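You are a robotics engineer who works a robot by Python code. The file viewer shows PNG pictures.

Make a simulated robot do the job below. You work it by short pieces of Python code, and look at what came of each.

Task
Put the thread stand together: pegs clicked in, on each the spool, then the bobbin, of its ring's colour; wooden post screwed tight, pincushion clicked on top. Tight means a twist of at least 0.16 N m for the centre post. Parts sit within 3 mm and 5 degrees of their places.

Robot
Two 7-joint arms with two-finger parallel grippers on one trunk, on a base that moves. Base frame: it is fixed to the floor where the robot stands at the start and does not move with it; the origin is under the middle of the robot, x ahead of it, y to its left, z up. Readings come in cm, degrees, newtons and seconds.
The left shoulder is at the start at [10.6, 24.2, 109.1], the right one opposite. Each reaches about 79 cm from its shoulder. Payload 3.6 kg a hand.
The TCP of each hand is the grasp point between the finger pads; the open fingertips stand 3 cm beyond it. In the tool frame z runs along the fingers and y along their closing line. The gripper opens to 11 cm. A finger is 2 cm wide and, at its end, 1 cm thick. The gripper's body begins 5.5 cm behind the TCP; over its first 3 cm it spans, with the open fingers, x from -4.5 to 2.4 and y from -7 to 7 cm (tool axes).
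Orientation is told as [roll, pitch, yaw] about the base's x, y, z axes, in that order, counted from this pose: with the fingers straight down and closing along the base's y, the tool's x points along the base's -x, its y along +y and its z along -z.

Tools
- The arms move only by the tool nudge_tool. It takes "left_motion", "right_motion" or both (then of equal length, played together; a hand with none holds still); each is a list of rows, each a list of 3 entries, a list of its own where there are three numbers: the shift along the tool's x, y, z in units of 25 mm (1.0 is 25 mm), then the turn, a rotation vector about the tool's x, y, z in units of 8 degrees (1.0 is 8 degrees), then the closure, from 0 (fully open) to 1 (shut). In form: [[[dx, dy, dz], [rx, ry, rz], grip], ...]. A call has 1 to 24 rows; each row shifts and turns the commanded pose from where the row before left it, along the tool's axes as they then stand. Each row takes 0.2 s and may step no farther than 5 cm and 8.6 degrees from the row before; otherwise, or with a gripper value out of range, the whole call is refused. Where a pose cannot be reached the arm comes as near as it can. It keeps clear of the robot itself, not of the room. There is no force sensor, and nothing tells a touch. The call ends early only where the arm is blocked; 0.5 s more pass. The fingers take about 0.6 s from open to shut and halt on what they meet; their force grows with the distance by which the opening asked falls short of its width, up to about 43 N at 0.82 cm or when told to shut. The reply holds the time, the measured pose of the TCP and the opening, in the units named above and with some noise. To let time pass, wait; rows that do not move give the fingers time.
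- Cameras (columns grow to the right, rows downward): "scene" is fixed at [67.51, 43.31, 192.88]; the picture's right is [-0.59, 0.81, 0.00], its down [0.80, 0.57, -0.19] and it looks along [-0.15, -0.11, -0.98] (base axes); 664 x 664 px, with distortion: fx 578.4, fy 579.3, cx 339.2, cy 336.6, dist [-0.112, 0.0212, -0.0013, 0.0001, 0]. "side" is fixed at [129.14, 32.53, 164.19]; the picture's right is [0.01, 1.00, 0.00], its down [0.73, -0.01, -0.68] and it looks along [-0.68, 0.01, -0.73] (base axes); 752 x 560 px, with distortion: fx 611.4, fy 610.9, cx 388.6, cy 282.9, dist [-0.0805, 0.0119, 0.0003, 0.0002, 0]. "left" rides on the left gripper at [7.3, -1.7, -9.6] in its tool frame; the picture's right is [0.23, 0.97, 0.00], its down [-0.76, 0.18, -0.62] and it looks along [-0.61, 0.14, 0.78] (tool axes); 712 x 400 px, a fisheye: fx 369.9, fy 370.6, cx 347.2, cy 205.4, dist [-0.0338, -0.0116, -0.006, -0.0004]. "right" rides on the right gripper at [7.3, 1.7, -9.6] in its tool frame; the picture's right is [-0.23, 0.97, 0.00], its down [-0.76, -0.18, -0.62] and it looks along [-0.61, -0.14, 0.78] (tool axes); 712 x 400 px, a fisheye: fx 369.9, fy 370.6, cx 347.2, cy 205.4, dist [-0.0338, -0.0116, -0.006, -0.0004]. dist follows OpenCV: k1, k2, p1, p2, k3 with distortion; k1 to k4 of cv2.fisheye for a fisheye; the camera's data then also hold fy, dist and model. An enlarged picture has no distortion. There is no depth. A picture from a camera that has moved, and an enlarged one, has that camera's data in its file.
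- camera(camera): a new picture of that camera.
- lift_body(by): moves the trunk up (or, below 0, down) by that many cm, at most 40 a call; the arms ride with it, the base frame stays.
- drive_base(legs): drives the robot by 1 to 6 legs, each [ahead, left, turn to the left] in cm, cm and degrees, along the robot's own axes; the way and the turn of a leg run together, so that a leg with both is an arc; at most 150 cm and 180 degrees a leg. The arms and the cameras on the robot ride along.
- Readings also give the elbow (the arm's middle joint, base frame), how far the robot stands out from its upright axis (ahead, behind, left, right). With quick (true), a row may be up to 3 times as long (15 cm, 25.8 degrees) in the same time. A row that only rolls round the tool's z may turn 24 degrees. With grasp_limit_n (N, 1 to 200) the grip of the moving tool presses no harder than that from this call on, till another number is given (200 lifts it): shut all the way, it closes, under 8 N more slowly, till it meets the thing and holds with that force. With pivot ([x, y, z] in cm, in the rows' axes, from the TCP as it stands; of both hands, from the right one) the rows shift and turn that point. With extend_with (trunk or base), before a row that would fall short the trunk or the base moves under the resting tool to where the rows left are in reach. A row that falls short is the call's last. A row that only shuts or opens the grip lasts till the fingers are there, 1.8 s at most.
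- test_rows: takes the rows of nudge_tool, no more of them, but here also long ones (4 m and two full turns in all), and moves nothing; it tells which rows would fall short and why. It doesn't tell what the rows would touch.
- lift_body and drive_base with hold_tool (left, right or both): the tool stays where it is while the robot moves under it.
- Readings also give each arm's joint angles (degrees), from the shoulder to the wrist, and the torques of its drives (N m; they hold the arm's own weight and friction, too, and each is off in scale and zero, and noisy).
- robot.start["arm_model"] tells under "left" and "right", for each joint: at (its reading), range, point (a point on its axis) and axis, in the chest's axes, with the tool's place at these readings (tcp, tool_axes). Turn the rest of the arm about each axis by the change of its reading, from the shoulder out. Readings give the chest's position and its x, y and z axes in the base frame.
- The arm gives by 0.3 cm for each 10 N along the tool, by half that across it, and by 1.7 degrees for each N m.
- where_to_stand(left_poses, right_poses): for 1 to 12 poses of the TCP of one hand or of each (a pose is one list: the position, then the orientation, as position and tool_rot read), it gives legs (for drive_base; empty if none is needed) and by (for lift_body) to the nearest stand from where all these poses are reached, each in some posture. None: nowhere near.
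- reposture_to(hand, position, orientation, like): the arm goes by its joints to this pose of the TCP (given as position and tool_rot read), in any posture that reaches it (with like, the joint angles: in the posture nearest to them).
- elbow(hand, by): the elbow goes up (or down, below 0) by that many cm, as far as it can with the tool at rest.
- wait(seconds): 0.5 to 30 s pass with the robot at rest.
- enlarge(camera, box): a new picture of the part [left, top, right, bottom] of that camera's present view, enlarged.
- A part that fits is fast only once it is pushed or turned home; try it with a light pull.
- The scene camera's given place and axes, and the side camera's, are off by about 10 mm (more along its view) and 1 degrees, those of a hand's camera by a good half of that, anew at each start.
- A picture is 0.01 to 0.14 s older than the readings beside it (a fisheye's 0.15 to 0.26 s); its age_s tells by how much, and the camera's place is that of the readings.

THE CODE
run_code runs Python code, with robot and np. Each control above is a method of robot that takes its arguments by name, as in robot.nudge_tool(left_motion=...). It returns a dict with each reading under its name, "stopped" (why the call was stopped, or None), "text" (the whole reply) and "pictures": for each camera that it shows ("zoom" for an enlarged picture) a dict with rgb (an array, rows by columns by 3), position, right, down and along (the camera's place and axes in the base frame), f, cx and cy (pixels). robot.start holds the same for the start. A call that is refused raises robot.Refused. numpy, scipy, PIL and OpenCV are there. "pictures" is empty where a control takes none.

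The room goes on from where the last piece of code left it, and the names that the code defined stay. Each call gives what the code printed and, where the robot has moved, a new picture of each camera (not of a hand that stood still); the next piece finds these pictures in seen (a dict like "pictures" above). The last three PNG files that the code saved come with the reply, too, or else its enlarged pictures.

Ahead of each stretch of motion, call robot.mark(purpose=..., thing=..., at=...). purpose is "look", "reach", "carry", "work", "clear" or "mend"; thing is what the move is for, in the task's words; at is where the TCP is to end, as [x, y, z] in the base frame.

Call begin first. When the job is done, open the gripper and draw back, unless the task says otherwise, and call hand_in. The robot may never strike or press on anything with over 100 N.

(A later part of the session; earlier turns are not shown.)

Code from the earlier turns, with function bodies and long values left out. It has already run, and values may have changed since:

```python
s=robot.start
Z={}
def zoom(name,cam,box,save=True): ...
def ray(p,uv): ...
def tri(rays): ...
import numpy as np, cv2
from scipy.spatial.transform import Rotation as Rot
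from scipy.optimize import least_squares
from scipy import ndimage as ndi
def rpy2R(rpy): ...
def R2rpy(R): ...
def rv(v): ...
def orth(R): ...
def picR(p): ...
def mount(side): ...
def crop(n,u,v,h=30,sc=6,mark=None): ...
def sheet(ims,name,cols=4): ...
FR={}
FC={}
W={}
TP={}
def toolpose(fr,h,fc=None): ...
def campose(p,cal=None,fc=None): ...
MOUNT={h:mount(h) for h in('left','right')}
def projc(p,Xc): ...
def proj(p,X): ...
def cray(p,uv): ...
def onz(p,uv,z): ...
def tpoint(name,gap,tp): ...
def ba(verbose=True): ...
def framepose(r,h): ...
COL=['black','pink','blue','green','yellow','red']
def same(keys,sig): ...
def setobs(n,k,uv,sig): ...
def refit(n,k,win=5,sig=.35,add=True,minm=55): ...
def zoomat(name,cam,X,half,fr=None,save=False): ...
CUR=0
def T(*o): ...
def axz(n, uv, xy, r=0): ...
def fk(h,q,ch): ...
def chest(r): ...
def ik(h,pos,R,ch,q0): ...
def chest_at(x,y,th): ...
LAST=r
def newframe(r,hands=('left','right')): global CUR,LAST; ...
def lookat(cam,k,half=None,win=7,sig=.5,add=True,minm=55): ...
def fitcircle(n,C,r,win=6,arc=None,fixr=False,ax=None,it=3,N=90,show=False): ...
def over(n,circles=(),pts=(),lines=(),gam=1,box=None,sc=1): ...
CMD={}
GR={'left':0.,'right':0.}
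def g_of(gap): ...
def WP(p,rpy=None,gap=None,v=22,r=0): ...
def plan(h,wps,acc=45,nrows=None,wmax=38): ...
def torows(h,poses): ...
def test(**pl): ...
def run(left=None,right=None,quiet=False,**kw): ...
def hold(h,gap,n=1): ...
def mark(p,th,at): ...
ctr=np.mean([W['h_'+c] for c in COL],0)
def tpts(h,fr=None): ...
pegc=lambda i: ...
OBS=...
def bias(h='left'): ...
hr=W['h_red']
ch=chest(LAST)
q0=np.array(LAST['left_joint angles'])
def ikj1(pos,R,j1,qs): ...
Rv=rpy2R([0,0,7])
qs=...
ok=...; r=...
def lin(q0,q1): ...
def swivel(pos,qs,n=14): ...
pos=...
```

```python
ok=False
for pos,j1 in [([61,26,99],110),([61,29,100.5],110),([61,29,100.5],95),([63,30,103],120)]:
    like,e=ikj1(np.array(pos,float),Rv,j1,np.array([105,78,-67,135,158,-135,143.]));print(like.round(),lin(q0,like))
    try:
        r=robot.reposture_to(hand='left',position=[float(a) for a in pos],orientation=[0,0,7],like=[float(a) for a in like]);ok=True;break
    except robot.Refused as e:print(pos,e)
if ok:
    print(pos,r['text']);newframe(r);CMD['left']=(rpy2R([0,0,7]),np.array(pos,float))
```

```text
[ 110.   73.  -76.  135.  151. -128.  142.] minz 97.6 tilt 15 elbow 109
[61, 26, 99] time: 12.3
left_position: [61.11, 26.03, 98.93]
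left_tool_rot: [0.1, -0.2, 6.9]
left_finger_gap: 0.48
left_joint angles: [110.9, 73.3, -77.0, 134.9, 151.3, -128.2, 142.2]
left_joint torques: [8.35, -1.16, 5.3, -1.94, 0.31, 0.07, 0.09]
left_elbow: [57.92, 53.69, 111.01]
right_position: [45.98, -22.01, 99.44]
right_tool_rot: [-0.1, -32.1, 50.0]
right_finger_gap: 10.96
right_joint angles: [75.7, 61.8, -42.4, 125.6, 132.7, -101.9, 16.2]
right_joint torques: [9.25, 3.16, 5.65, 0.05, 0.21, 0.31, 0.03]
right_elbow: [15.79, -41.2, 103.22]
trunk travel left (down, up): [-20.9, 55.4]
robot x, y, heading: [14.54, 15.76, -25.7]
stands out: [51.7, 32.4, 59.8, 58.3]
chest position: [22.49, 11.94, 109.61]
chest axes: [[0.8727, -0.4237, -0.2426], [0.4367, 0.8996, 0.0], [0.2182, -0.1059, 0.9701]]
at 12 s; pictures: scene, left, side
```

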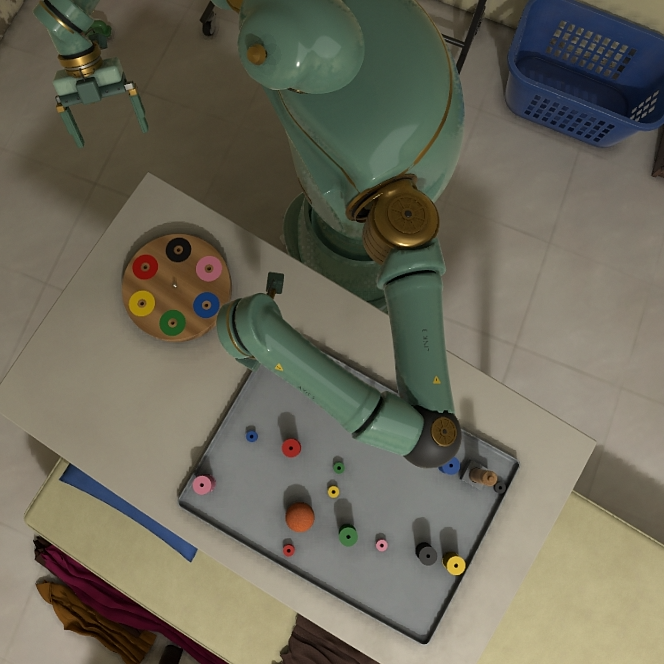

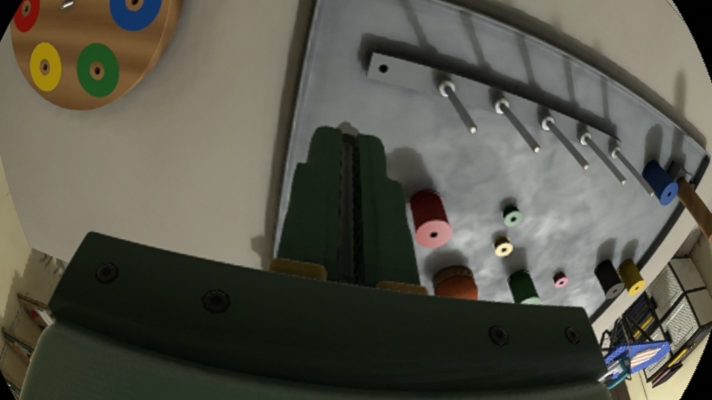

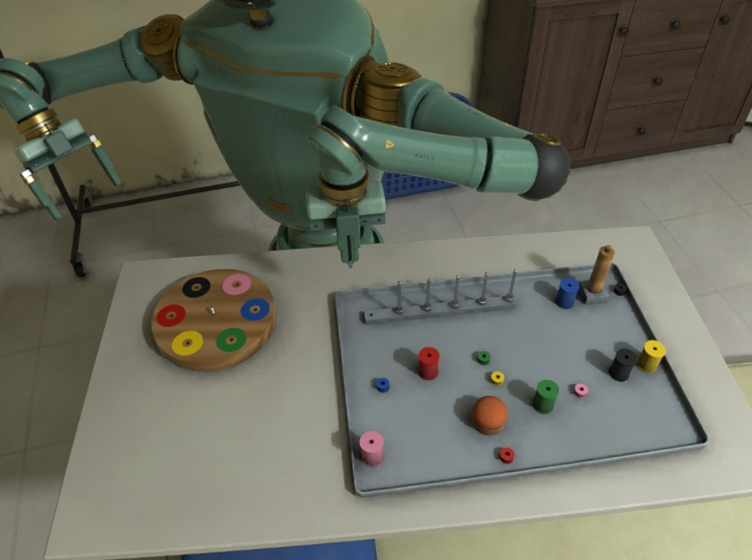

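```python
R,t=toolpose(CUR,'left')
zoomat('sd_t','side',t+[0,0,-4],25);zoomat('l_t','left',t+R@[0,0,4],45)
for k in ['h_yellow','h_green','s_red','b_green','b_yellow','b_pink']:
    n,C,e,m=lookat('left',k,win=9);print(n,(C-W[k]).round(2),round(e,2),m,Z[n]['f'])
def heldpeg(R,t,dz=0):return [(t+R@[0,0,3.2+dz],.69,R),(t+R@[0,0,4.05+dz],.69,R),(t+R@[0,0,5.05+dz],.29,R)]
over('sd_t',heldpeg(R,t),gam=.7).save('a.png');over('l_t',heldpeg(R,t),gam=.7).save('b.png')
pl=plan('left',[WP([hr[0],hr[1]+2,92],r=8),WP([hr[0],hr[1],88.7],v=10)]);print(len(pl));test(left=pl)
```

```text
left5_h_yellow [-0.08 -0.06  0.  ] 0.13 90 385.6
left5_h_green [-0.04 -0.07  0.  ] 0.27 85 974.7
left5_s_red [ 0.15 -0.17  0.  ] 0.4 85 2389.3
left5_b_green [ 0.2  -0.18  0.  ] 0.17 61 1989.6
left5_b_yellow [ 0.21 -0.21  0.  ] 0.1 90 1982.2
left5_b_pink [ 0.28 -0.27  0.  ] 0.08 90 1481.1
10
every row is in reach
at 12 s; pictures: scene, side, a.png, b.png
```

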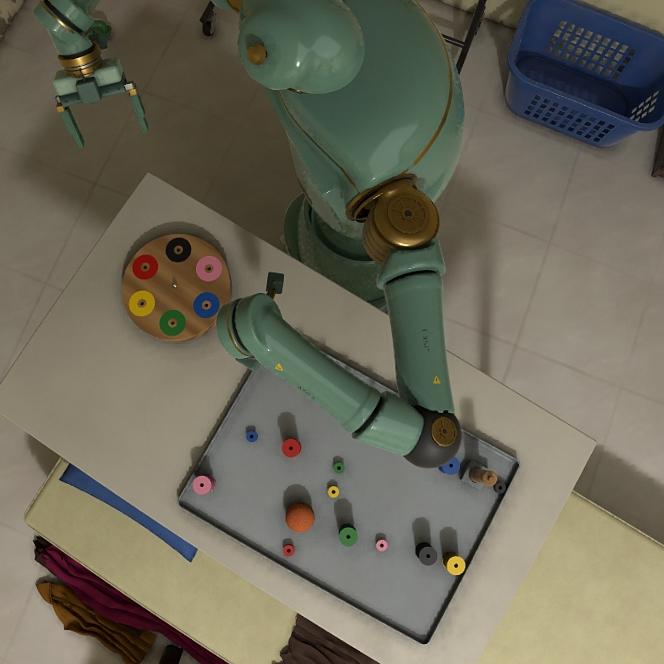

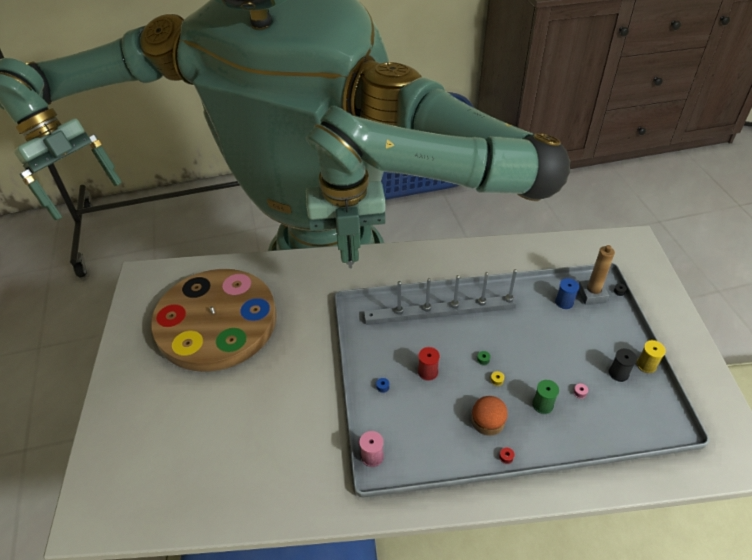

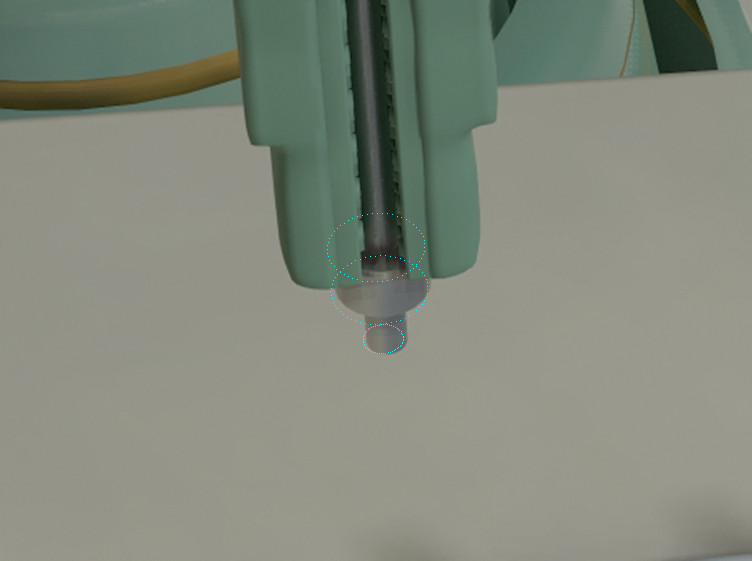

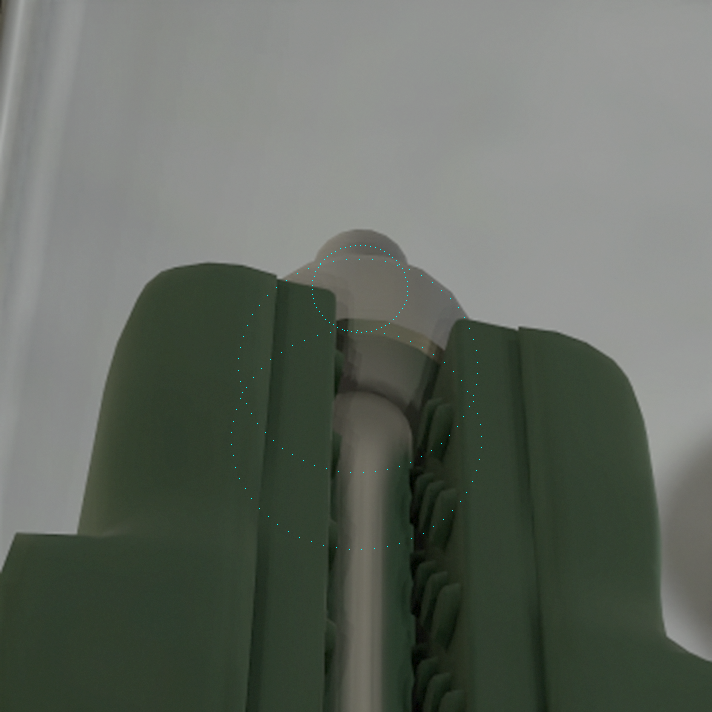

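```python
for cam in('side','scene'):
    for k in ['h_yellow','h_red','s_red','b_green','b_pink','s_pink','s_yellow']:
        n,C,e,m=lookat(cam,k,win=9,add=False);print(n,(C-W[k]).round(2),round(e,2),m)
def locate(h='left',fr=None,sr=.25,st=.12):
    fr=CUR if fr is None else fr
    ob=[o for o in OBS if Z[o[0]]['fr']==fr and ((Z[o[0]]['cam']==h and isinstance(o[1],str)) or (not isinstance(o[1],str) and o[1][0]==h and Z[o[0]]['cam']!=h))]
    def f(x):
        FC[(fr,h)]=x;R,t=toolpose(fr,h)
        return np.r_[np.concatenate([(proj(o[0],W[o[1]] if isinstance(o[1],str) else t+R@tpoint(o[1][1],FR[fr][h][2],TP))[0]-o[2:4])/o[4] for o in ob]),x[:3]/np.radians(sr),x[3:]/st]
    so=least_squares(f,np.zeros(6),loss='soft_l1',f_scale=2);FC[(fr,h)]=so.x
    print('locate',len(ob),'corr',np.degrees(so.x[:3]).round(2),so.x[3:].round(3),'res',so.fun[:-6].round(1))
locate()
```

```text
side5_h_yellow [0.01 0.02 0.  ] 0.09 90
side5_h_red [0.01 0.   0.  ] 0.13 90
side5_s_red [0.01 0.01 0.  ] 0.23 75
side5_b_green [-0.    0.01  0.  ] 0.12 86
side5_b_pink [-0.  0.  0.] 0.09 88
side5_s_pink [0.01 0.02 0.  ] 0.12 71
side5_s_yellow [0.01 0.   0.  ] 0.2 80
scene5_h_yellow [ 0.   -0.01  0.  ] 0.16 90
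scene5_h_red [0.01 0.01 0.  ] 0.13 90
scene5_s_red [-0.    0.01  0.  ] 0.15 86
scene5_b_green [0.   0.01 0.  ] 0.18 83
scene5_b_pink [0.01 0.01 0.  ] 0.08 90
scene5_s_pink [-0.01  0.01  0.  ] 0.13 84
scene5_s_yellow [0.   0.02 0.  ] 0.09 90
locate 6 corr [ 0.01 -0.05  0.34] [-0.13   0.068  0.049] res [-0.   0.1 -0.2  0.2  0.3 -0.7 -0.   0.5 -0.3  0.1  0.2  0.1]
at 12 s; pictures: 143_zoom.png, 144_zoom.png, 145_zoom.png
```

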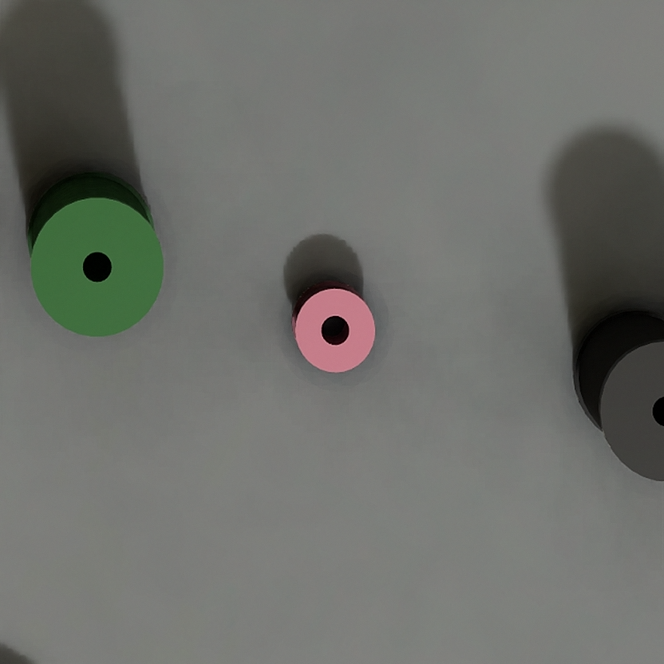

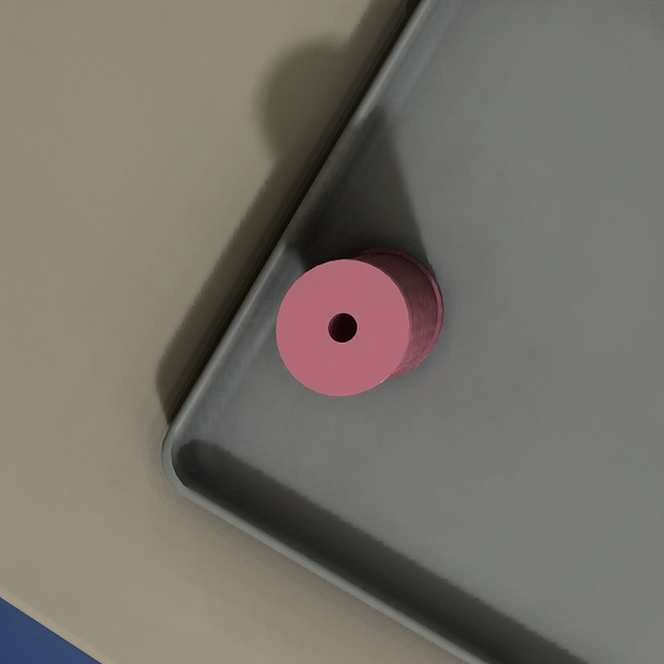

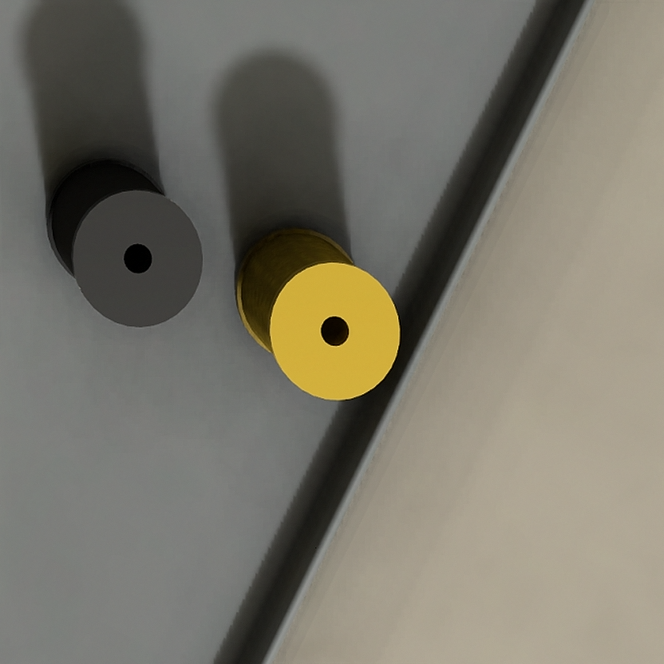

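```python
pl=plan('left',[WP([hr[0],hr[1]+1,93],r=8),WP([hr[0],hr[1],88.6],v=10)])
r=run(pl);print(r['left_elbow'])
R,t=toolpose(CUR,'left')
for k in ['h_'+c for c in COL]:
    uv=proj(dict(s['pictures']['left'],cam='left',fr=CUR),W[k])[0];print(k,uv.round())
zoomat('sd_t','side',t+[0,0,-5],25);zoomat('l_t','left',t+R@[0,0,5],80);zoomat('r_t','right',t+[0,0,-5],30)
for n,f in(('sd_t','a'),('l_t','b'),('r_t','c')):over(n,heldpeg(R,t)+[(hr,.35),(hr,2.6)],gam=.7).save(f+'.png')
```

```text
left t 14.8 pos [61.47 -6.29 88.46] err [-0.12 -0.11 -0.14] rpy [ 0.  -0.2  6.9] gap 0.48 q [96.4, 11.8, -82.9, 87.9, 121.5, -117.0, 147.4] tq [16.19, -0.83, 6.77, 1.66, 0.22, 0.17, 0.13]
[64.21, 22.31, 105.46]
h_black [471.  22.]
h_pink [592.  82.]
h_blue [582. 195.]
h_green [488. 259.]
h_yellow [380. 239.]
h_red [347. 126.]
at 15 s; pictures: scene, left, side, a.png, b.png, c.png
```

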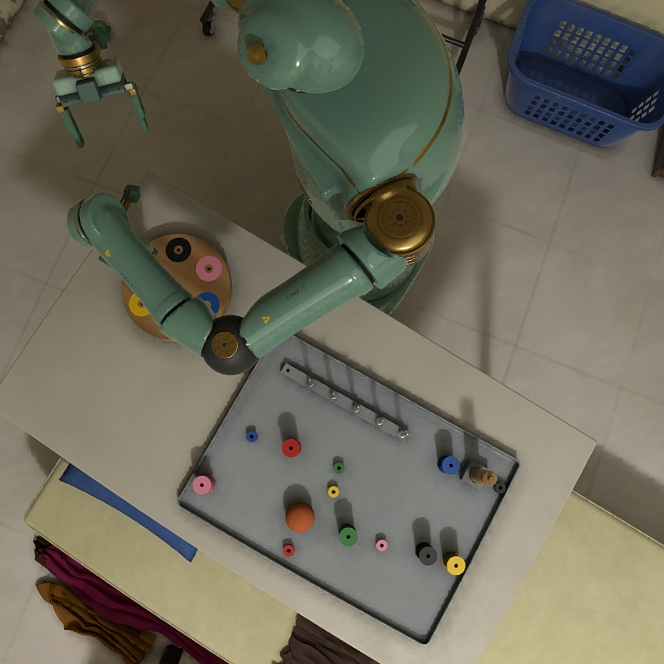

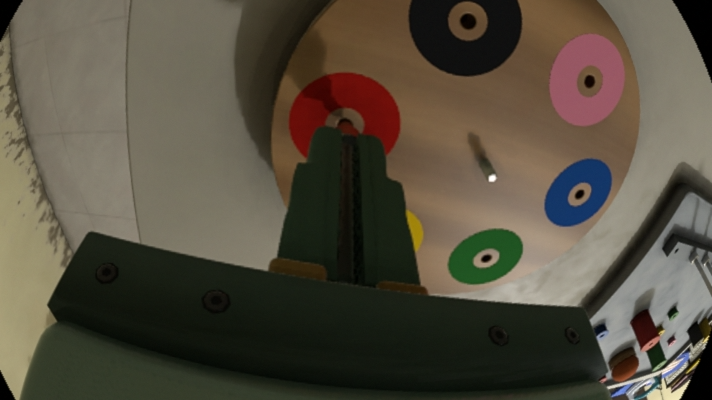

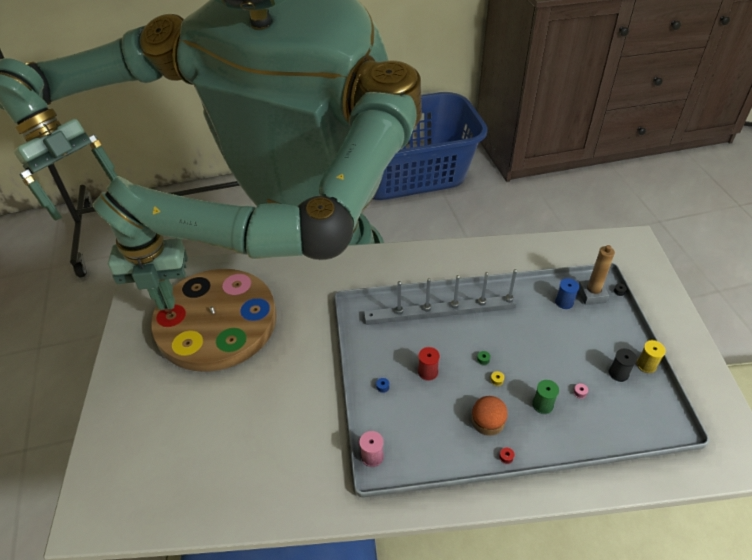

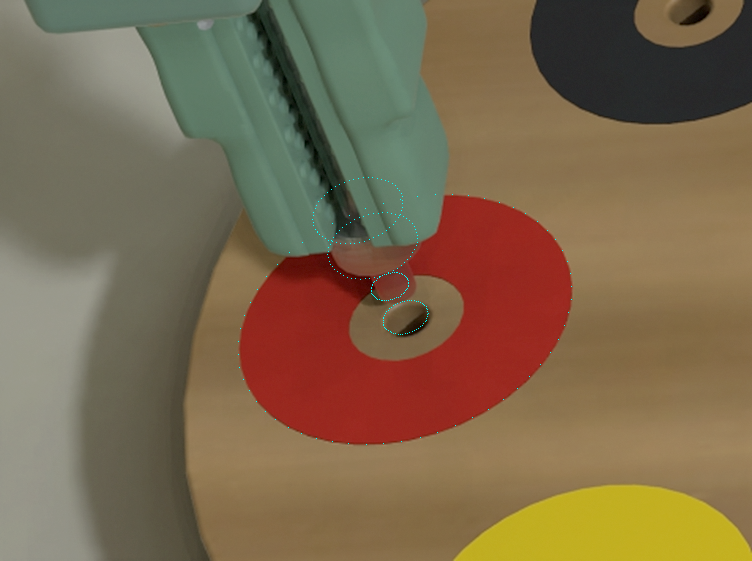

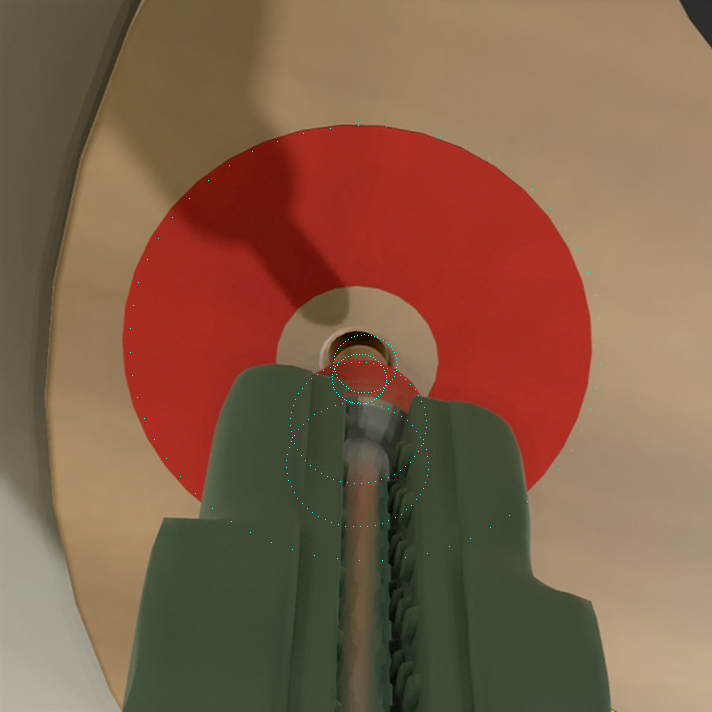

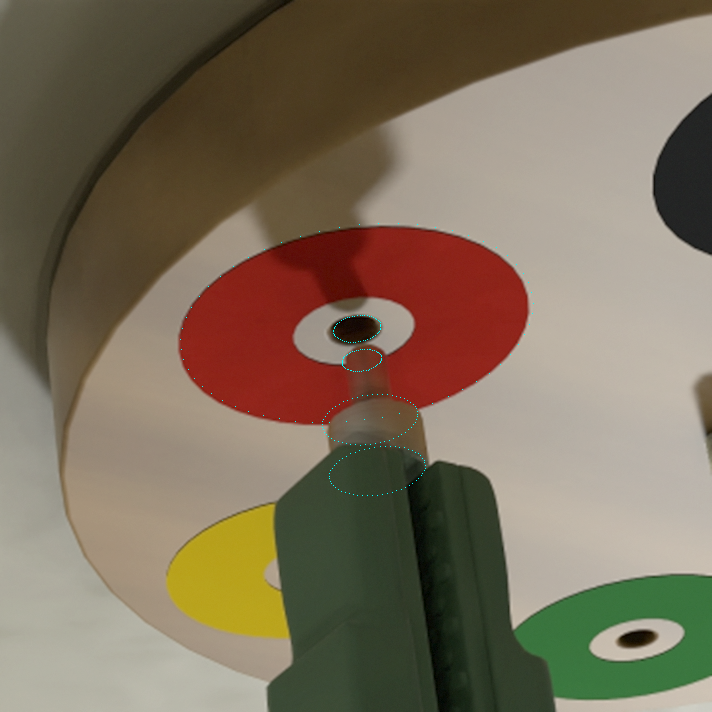

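```python
def rings(cam,ks=COL,win=12,minm=45,pr=False):
    p0=dict(s['pictures'][cam],cam=cam,fr=CUR);H,Wd=p0['rgb'].shape[:2];ns=[]
    for c in ks:
        k='h_'+c;u,v=proj(p0,W[k])[0]
        if not(15<u<Wd-15 and 5<v<H-5):continue
        if cam=='left' and v>255+(u-90)*.11:continue
        n,C,e,m=lookat(cam,k,win=win,minm=minm,sig=.5)
        if pr:print(n,(C-W[k]).round(2),round(e,2),m,Z[n]['f'])
        ns.append((n,k))
    return ns
def locrings(h,ks=COL,pr=False):
    ns=rings(h,ks,pr=pr);locate(h)
    return ns
locrings('left',pr=True);locrings('right',pr=True)
R,t=toolpose(CUR,'left');print(t,R2rpy(R))
def heldpeg(R,t,o=(0,0,0)):
    o=np.array(o,float);return [(t+R@(o+[0,0,3.2]),.69,R),(t+R@(o+[0,0,4.05]),.69,R),(t+R@(o+[0,0,5.1]),.3,R),(t+R@(o+[0,0,5.25]),.17,R)]
def tile(n,X,h,circles=(),pts=(),sc=3,gam=.7,lines=()):
    u,v=proj(n,X)[0];return over(n,circles,pts,lines,gam=gam,box=(int(u-h),int(v-h),int(u+h),int(v+h)),sc=sc)
cs=heldpeg(R,t)+[(hr,.35)]
sheet([tile(n,t+R@[0,0,4.8],80,cs) for n in('sd_t','l_t','r_t')],'a',3)
```

```text
left6_h_black [ 0.01 -0.1   0.  ] 0.55 45 869.5
left6_h_pink [ 0.05 -0.13  0.  ] 0.53 90 347.8
left6_h_blue [ 0.03 -0.16  0.  ] 0.29 77 974.7
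left6_h_green [ 0.01 -0.13  0.  ] 0.34 89 1420.4
left6_h_yellow [ 0.02 -0.12  0.  ] 0.23 23 1523.6
left6_h_red [ 0.02 -0.09  0.  ] 0.45 48 1148.2
locate 5 corr [0.21 0.22 0.12] [0.007 0.072 0.009] res [ 0.2  1.3  0.2 -0.5  0.5 -0.5 -0.2  0.1 -0.5 -0.6]
right6_h_black [0.08 0.   0.  ] 0.16 88 2251.0
right6_h_pink [ 0.06 -0.03  0.  ] 0.36 74 2136.3
right6_h_blue [ 0.08 -0.01  0.  ] 0.22 90 2306.3
right6_h_green [0.1  0.02 0.  ] 0.42 70 2513.7
right6_h_yellow [ 0.07 -0.01  0.  ] 0.41 36 2549.8
right6_h_red [ 0.07 -0.01  0.  ] 0.26 81 2459.4
locate 5 corr [0.01 0.1  0.01] [-0.05  -0.009  0.027] res [-0.4 -1.   0.2  0.7  0.4  0.1 -0.6 -0.5  0.4  0.7]
[61.47888745 -6.21808432 88.46491939] [0.25601193 0.03861722 6.9932643 ]
at 15 s; pictures: a.png
```

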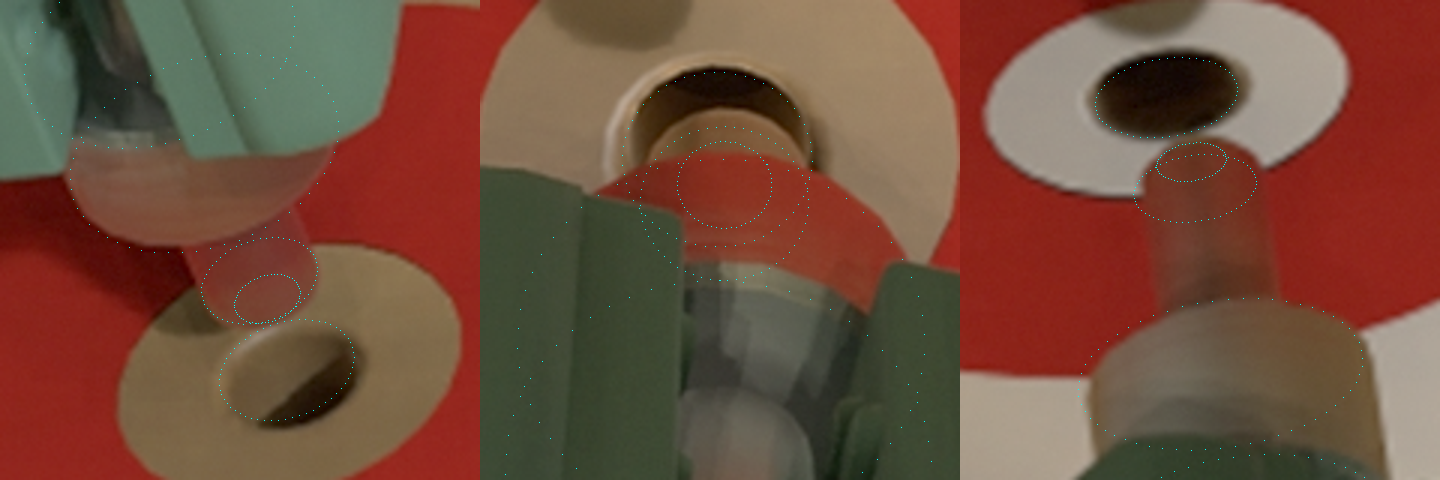

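```python
tip=t+R@[0.07,0,5.25];d=W['h_red']-tip;print(d)
c=CMD['left'][1]+[d[0],d[1],0];zb=CMD['left'][1][2]-t[2]
mark('work','first peg',[hr[0],hr[1],86.8])
pl=plan('left',[WP([c[0],c[1],88.2+zb],v=2),WP([c[0],c[1],86.8-.6+zb],v=2.5)])
r=run(pl)
locrings('left');locrings('right',['black','blue','red','green'])
R,t=toolpose(CUR,'left');print(t,R2rpy(R))
def views(X,cs,h=80,name='a',cams=('side','left','right'),sc=3):
    for cam in cams:zoomat(cam+'_t',cam,X,{'side':25,'left':80,'right':30,'scene':25}[cam])
    sheet([tile(cam+'_t',X,h,cs,sc=sc) for cam in cams],name,len(cams))
views(t+R@[0,0,4],heldpeg(R,t,(.07,0,0))[:2]+[(hr,.69)])
```

```text
[ 0.19287892  0.02222344 -0.44181229]
left t 16.0 pos [61.64 -6.15 86.81] err [-0.15  0.01  0.47] rpy [-0.3  0.1  6.9] gap 0.48 q [94.2, 12.1, -83.0, 87.5, 118.5, -115.3, 145.6] tq [10.87, 1.03, 2.5, -0.42, -0.24, -0.48, 0.11]
Traceback (most recent call last):
  File "code35", line 7, in <module>
    locrings('left');locrings('right',['black','blue','red','green'])
    ~~~~~~~~^^^^^^^^
  File "code34", line 13, in locrings
    ns=rings(h,ks,pr=pr);locate(h)
                         ~~~~~~^^^
  File "code32", line 11, in locate
    so=least_squares(f,np.zeros(6),loss='soft_l1',f_scale=2);FC[(fr,h)]=so.x
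  File "code32", line 10, in f
    return np.r_[np.concatenate([(proj(o[0],W[o[1]] if isinstance(o[1],str) else t+R@tpoint(o[1][1],FR[fr][h][2],TP))[0]-o[2:4])/o[4] for o in ob]),x[:3]/np.radians(sr),x[3:]/st]
                 ~~~~~~~~~~~~~~^^^^^^^^^^^^^^^^^^^^^^^^^^^^^^^^^^^^^^^^^^^^^^^^^^^^^^^^^^^^^^^^^^^^^^^^^^^^^^^^^^^^^^^^^^^^^^^^^^^^^^^^^^^^^^^^^^^^
ValueError: need at least one array to concatenate
at 16 s; pictures: scene, left, side, 171_zoom.png, 172_zoom.png, 173_zoom.png
```

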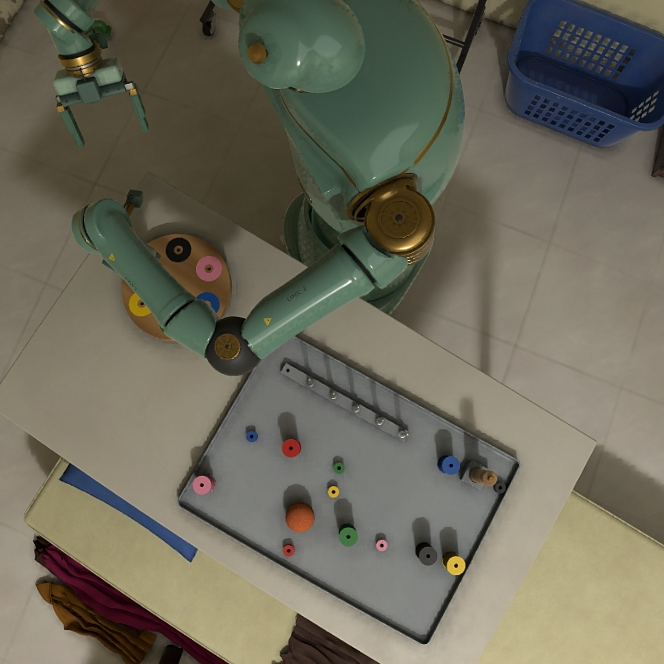

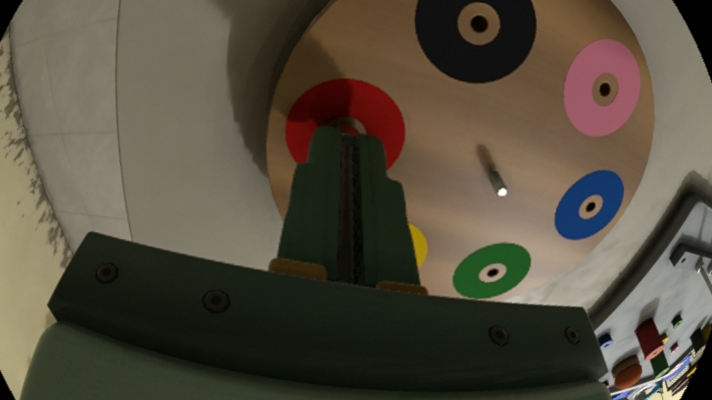

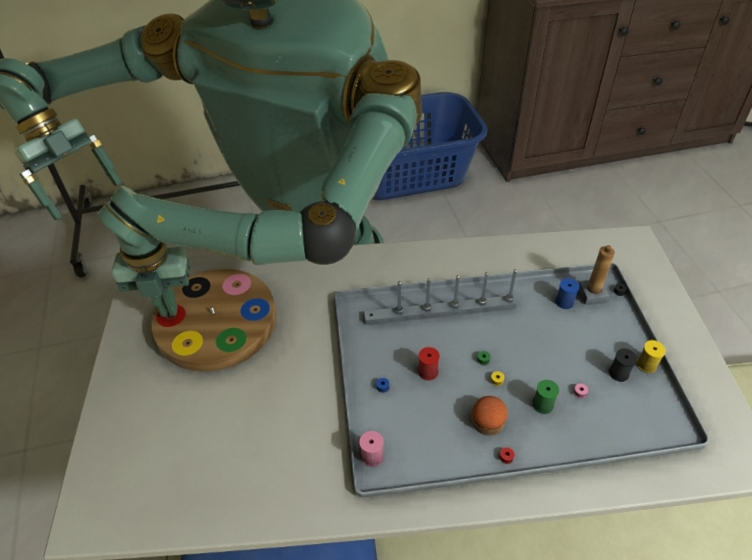

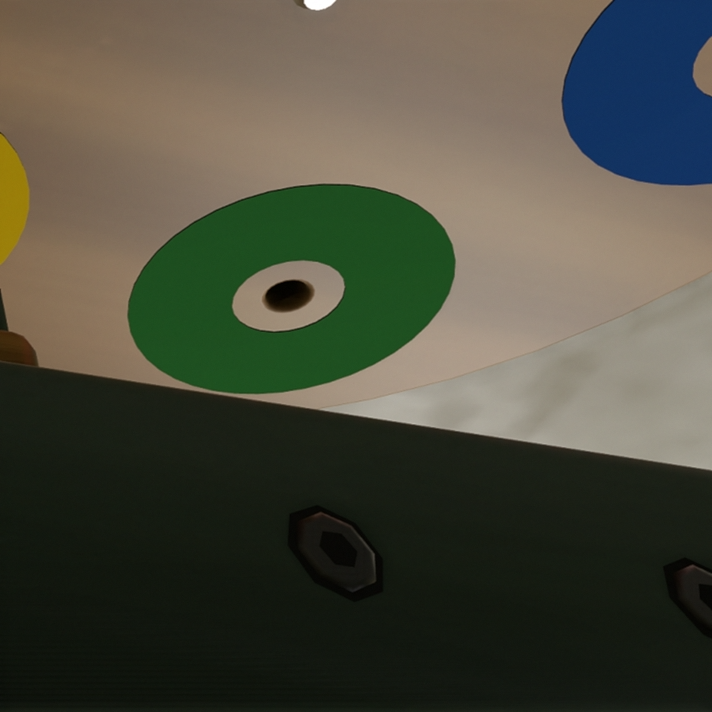

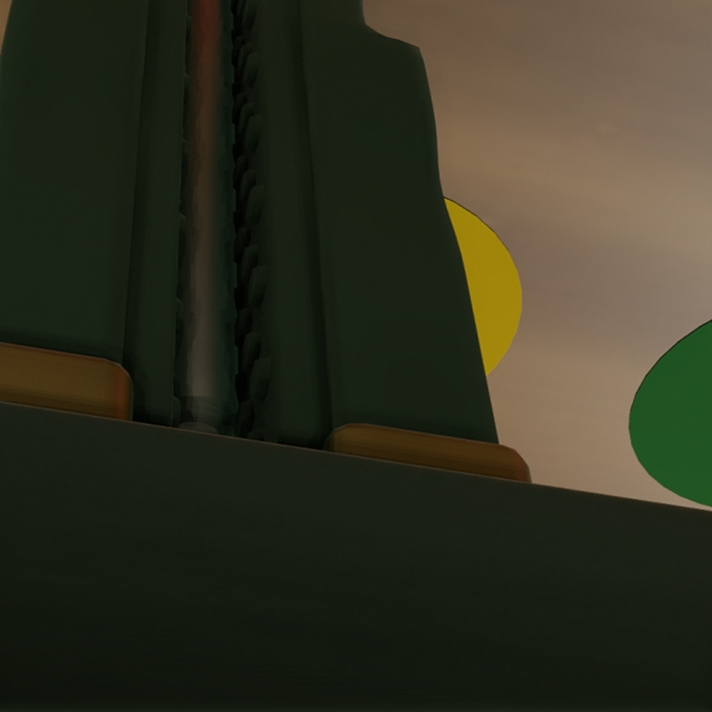

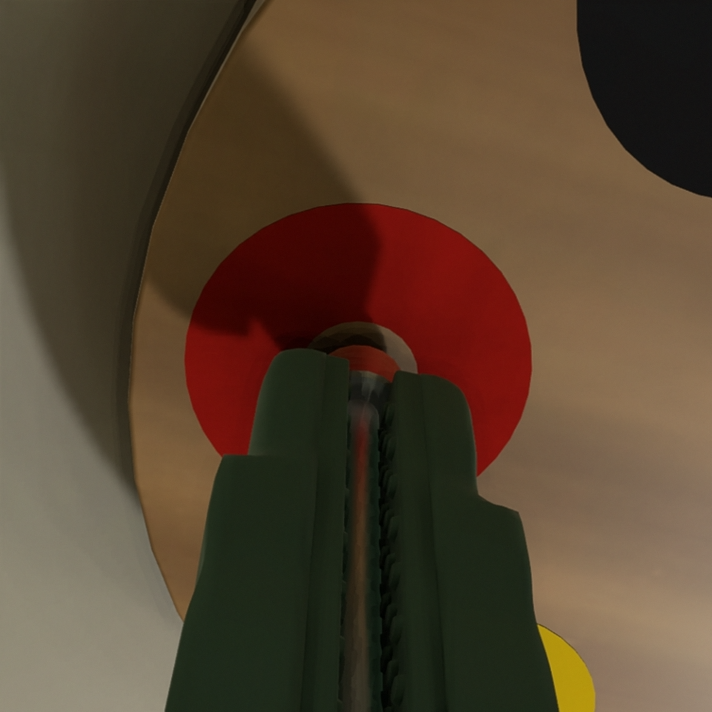

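```python
lib5=r'''
IMC={}
def getim(n):
    p=Z[n]
    if n not in IMC or IMC[n][0] is not p:
        if len(IMC)>14:IMC.clear()
        IMC[n]=(p,ndi.gaussian_filter(p['rgb'].astype(np.float32)**.8,(.8,.8,0)))
    return IMC[n][1]
def circ(C,r,ax=None,N=72,arc=(0,360)):
    ax=np.eye(3) if ax is None else ax;th=np.radians(np.linspace(arc[0],arc[1],N,endpoint=False))
    f=lambda t:C+r*(np.outer(np.cos(t),ax[:,0])+np.outer(np.sin(t),ax[:,1]))
    return f(th),f(th+.01)
def findedges(n,X,X2,w):
    im=getim(n);a=proj(n,X);T=proj(n,X2)-a;nn=np.c_[T[:,1],-T[:,0]];nn/=np.linalg.norm(nn,axis=1)[:,None]+1e-12
    ss=np.arange(-w-.5,w+.51,.25);P=a[:,None]+ss[None,:,None]*nn[:,None]
    v=np.stack([ndi.map_coordinates(im[...,c],[P[...,1],P[...,0]],order=1,mode='nearest') for c in range(3)],-1)
    g=ndi.gaussian_filter1d(np.linalg.norm(v[:,4:]-v[:,:-4],axis=2),2,axis=1);sm=ss[2:-2]
    j=g.argmax(1);gm=g.max(1);m=w+2
    ok=(j>0)&(j<len(sm)-1)&(gm>1.2)&(a[:,0]>m)&(a[:,1]>m)&(a[:,0]<im.shape[1]-m)&(a[:,1]<im.shape[0]-m)
    jj=np.clip(j,1,len(sm)-2);I=np.arange(len(j));g0,g1,g2=g[I,jj-1],g[I,jj],g[I,jj+1]
    return a+(sm[jj]+.25*np.clip(.5*(g0-g2)/np.minimum(g0-2*g1+g2,-1e-9),-1,1))[:,None]*nn,nn,ok
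def track(model,x0,sig,wins=(8,4,2.5),xp=None,wgt=.3):
    # model(x) -> list of (picture, X, X2); may set FC as a side effect
    x=np.array(x0,float);xp=x.copy() if xp is None else xp;sig=np.array(sig,float)
    for w in wins:
        ed=[findedges(n,X,X2,w) for n,X,X2 in model(x)]
        def f(y):
            return np.concatenate([(((proj(n,X)-E)*nn).sum(1))[ok] for (n,X,_),(E,nn,ok) in zip(model(y),ed)])
        wt=np.ones(len(f(x)))
        for it in range(7):
            e=f(x);c=max(.6,w/2/1.6**it);wt=1/(1+(e/c)**2)**2
            J=np.array([(f(x+np.eye(len(x))[i]*sig[i]*.01)-e)/.01 for i in range(len(x))]).T
            H=J.T@(J*wt[:,None])*wgt+np.eye(len(x));x=x-sig*np.linalg.solve(H,J.T@(wt*e)*wgt+(x-xp)/sig)
    e=f(x);inl=np.abs(e)<1
    return x,dict(n=int(inl.sum()),of=len(e),rms=round(float(np.sqrt(np.mean(e[inl]**2))) if inl.any() else 9,2),sd=(np.sqrt(np.diag(np.linalg.inv(H)))*sig).round(3))
def holes(B):
    return {c:np.array([B[0]+RH*np.cos(B[2]-i*np.pi/3),B[1]+RH*np.sin(B[2]-i*np.pi/3),ZB]) for i,c in enumerate(COL)}
def setbase(B):
    global BASE,ctr
    BASE=np.array(B);ctr=np.r_[BASE[:2],ZB]
    for c,X in holes(B).items():H[c]=X
def snap(cam,X,half,tag=''):
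    n='%s_%s'%(cam,tag or 't');zoomat(n,cam,X,half);return n
def full(cam):
    if cam in MOUNT:return '%s%d'%(cam,CUR)
    p=robot.camera(camera=cam)['pictures'][cam];p.update(cam=cam,fr=CUR);Z[cam+'_f']=p;return cam+'_f'
def basefit(pr=True):
    ns=[snap('side',ctr,62,'b'),snap('scene',ctr,62,'b')]
    def model(B):return [(n,*circ(X,2.595)) for n in ns for X in holes(B).values()]
    B,info=track(model,BASE,[.5,.5,.05],wins=(8,4,2.5));d=B-BASE
    if pr:print('base moved',d[:2].round(3),round(np.degrees(d[2]),2),info)
    setbase(B)
def visible(h,X):
    u,v=proj(Z['%s%d'%(h,CUR)],X)[0]
    return 60<u<660 and 0<v<((250+(u-90)*.11) if h=='left' else (300-(u-90)*.11))
def handfit(h,circles=None,pr=True,sr=.3,st=.15,maxn=4):
    circles=[(X,2.595) for X in H.values()] if circles is None else circles
    circles=[c for c in circles if visible(h,c[0])];n0=full(h);key=(CUR,h);sig=[np.radians(sr)]*3+[st]*3
    def m0(x):FC[key]=x;return [(n0,*circ(*c)) for c in circles]
    x,info=track(m0,FC.get(key,np.zeros(6)),sig,wins=(6,3,2.5),xp=np.zeros(6));FC[key]=x
    t=campose(Z[n0])[1];circles.sort(key=lambda c:np.linalg.norm(c[0]-t));ns=[]
    for i,c in enumerate(circles[:maxn]):ns.append((snap(h,c[0],max(40,370*c[1]*1.25/np.linalg.norm(c[0]-t)),'z%d'%i),c))
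    def m1(x):FC[key]=x;return [(n0,*circ(*c)) for c in circles]+[(n,*circ(*c)) for n,c in ns]
    x,info=track(m1,x,sig,wins=(5,2.5),xp=np.zeros(6));FC[key]=x
    R,t=toolpose(CUR,h)
    if pr:print(h,'fit',t.round(3),R2rpy(R).round(2),'corr',np.degrees(x[:3]).round(2),x[3:].round(2),info['n'],info['of'],info['rms'],info['sd'][3:])
    return R,t
def views(X,cs,h=80,name='a',cams=('side','left','right'),sc=3,pts=(),lines=()):
    sheet([tile(snap(cam,X,{'side':25,'left':80,'right':30,'scene':25}[cam]),X,h,cs,pts,sc=sc,lines=lines) for cam in cams],name,len(cams))
'''
exec(lib5)
OBS[:]=[o for o in OBS if Z[o[0]]['fr']<7]
sol=ba()
hs=np.array([W['h_'+c] for c in COL]);c0=hs.mean(0);RH=np.linalg.norm(hs-c0,axis=1).mean();ZB=c0[2];H={}
an=np.arctan2(hs[:,1]-c0[1],hs[:,0]-c0[0]);print(np.degrees(an),RH,ZB)
setbase([c0[0],c0[1],np.angle(np.mean(np.exp(1j*(an+np.arange(6)*np.pi/3))))]);print([(H[c]-W['h_'+c]).round(3) for c in COL])
basefit()
R,t=handfit('left');handfit('right')
views(t+R@[0,0,4],heldpeg(R,t,(.07,0,0))[:2]+[(H['red'],.69)])
```

```text
cost 48.1344584659744 n 176
side [-0.28 -0.48  0.06] [-0.4   0.62 -0.55]
scene [-1.28  0.96 -0.8 ] [ 0.08 -1.35  0.5 ]
left [ 0.12 -0.34 -0.08] [ 0.18  0.13 -0.04]
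right [ 0.69  0.01 -0.52] [-0.25  0.37 -0.29]
(1, 'right') [ 0.01  0.02 -0.03] [ 0.089  0.042 -0.008]
(2, 'left') [ 0.   -0.05 -0.05] [ 0.027  0.011 -0.007]
(2, 'right') [-0.05 -0.05 -0.02] [-0.024 -0.122  0.006]
(5, 'left') [-0.01 -0.01  0.28] [-0.081  0.053  0.046]
(6, 'left') [0.08 0.07 0.03] [0.005 0.057 0.001]
(6, 'right') [-0.01  0.04 -0.01] [-0.051 -0.017  0.004]
[-145.07995546  154.95943048   94.92424502   34.968911    -25.0808453
  -85.0433318 ] 7.389789377991526 82.76032029187157
[array([ 0.005, -0.   , -0.003]), array([-0.001,  0.003, -0.001]), array([-0.002,  0.001,  0.003]), array([ 0.001, -0.004,  0.001]), array([-0.   ,  0.003, -0.001]), array([-0.002, -0.004,  0.002])]
base moved [0.002 0.001] 0.01 {'n': 649, 'of': 658, 'rms': 0.21, 'sd': array([0.005, 0.005, 0.001])}
left fit [61.628 -6.187 87.142] [-0.06 -0.29  6.99] corr [ 0.3  -0.35  0.12] [-0.01 -0.04  0.33] 450 516 0.39 [0.009 0.006 0.019]
right fit [ 45.878 -22.09   99.495] [-1.000e-02 -3.231e+01  5.005e+01] corr [ 0.22 -0.07  0.05] [-0.1  -0.06  0.06] 339 398 0.43 [0.069 0.065 0.077]
at 16 s; pictures: a.png
```

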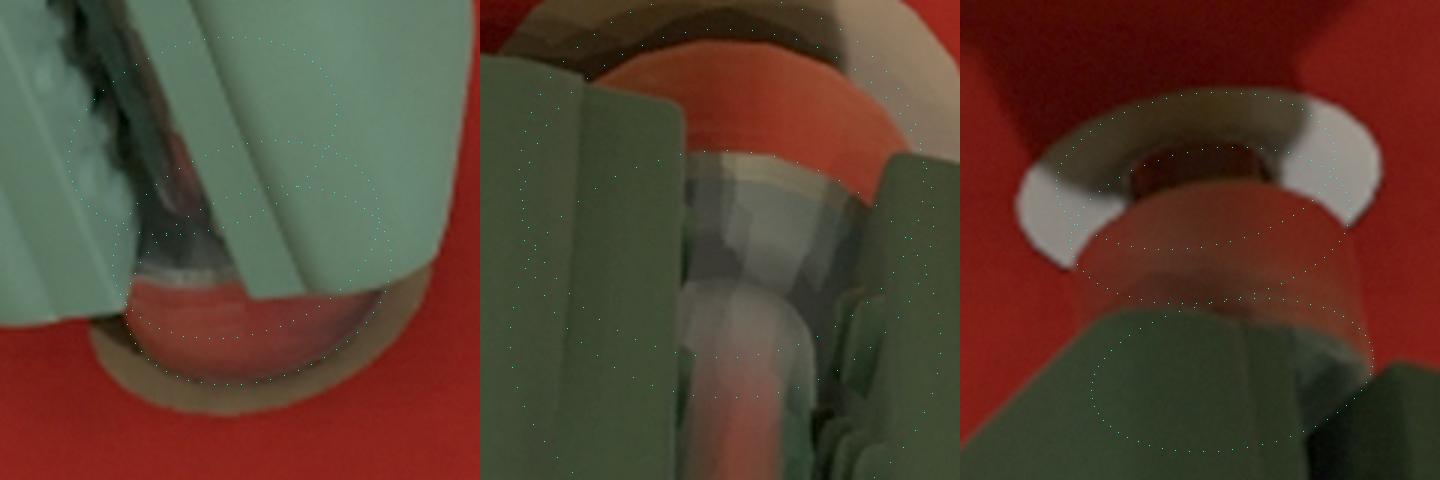

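```python
def steps(h,dzs,g=None):
    R,t=CMD[h];return [(R,t+[0,0,z],GR[h] if g is None else g) for z in np.cumsum(dzs)]
mark('work','first peg',CMD['left'][1]+[0,0,1.1])
r=run(steps('left',[.2,.2,.1,.2,.25,.2,0,0]),grasp_limit_n=1.5)
basefit();R,t=handfit('left');handfit('right')
def seated(c):return [(H[c],.69),(H[c]+[0,0,.85],.69)]
views(H['red']+[0,0,.5],seated('red'))
```

```text
left t 17.6 pos [61.91 -6.14 87.4 ] err [ 0.13  0.02 -0.08] rpy [-0.1 -0.1  6.9] gap 0.6 q [95.3, 12.1, -83.3, 87.5, 119.7, -115.9, 146.0] tq [18.36, -1.49, 8.16, 0.91, 0.14, 0.35, 0.12]
base moved [0.007 0.037] 0.5 {'n': 214, 'of': 360, 'rms': 0.57, 'sd': array([0.012, 0.01 , 0.001])}
left fit [61.786 -6.189 87.242] [-0.02 -0.21  7.11] corr [ 0.05 -0.06  0.21] [-0.13 -0.05 -0.16] 226 342 0.5 [0.019 0.016 0.029]
right fit [ 45.955 -22.097  99.33 ] [ -0.08 -32.02  50.1 ] corr [-0.07  0.04  0.04] [-0.04 -0.04 -0.1 ] 211 294 0.53 [0.088 0.071 0.089]
at 18 s; pictures: scene, left, side, a.png
```

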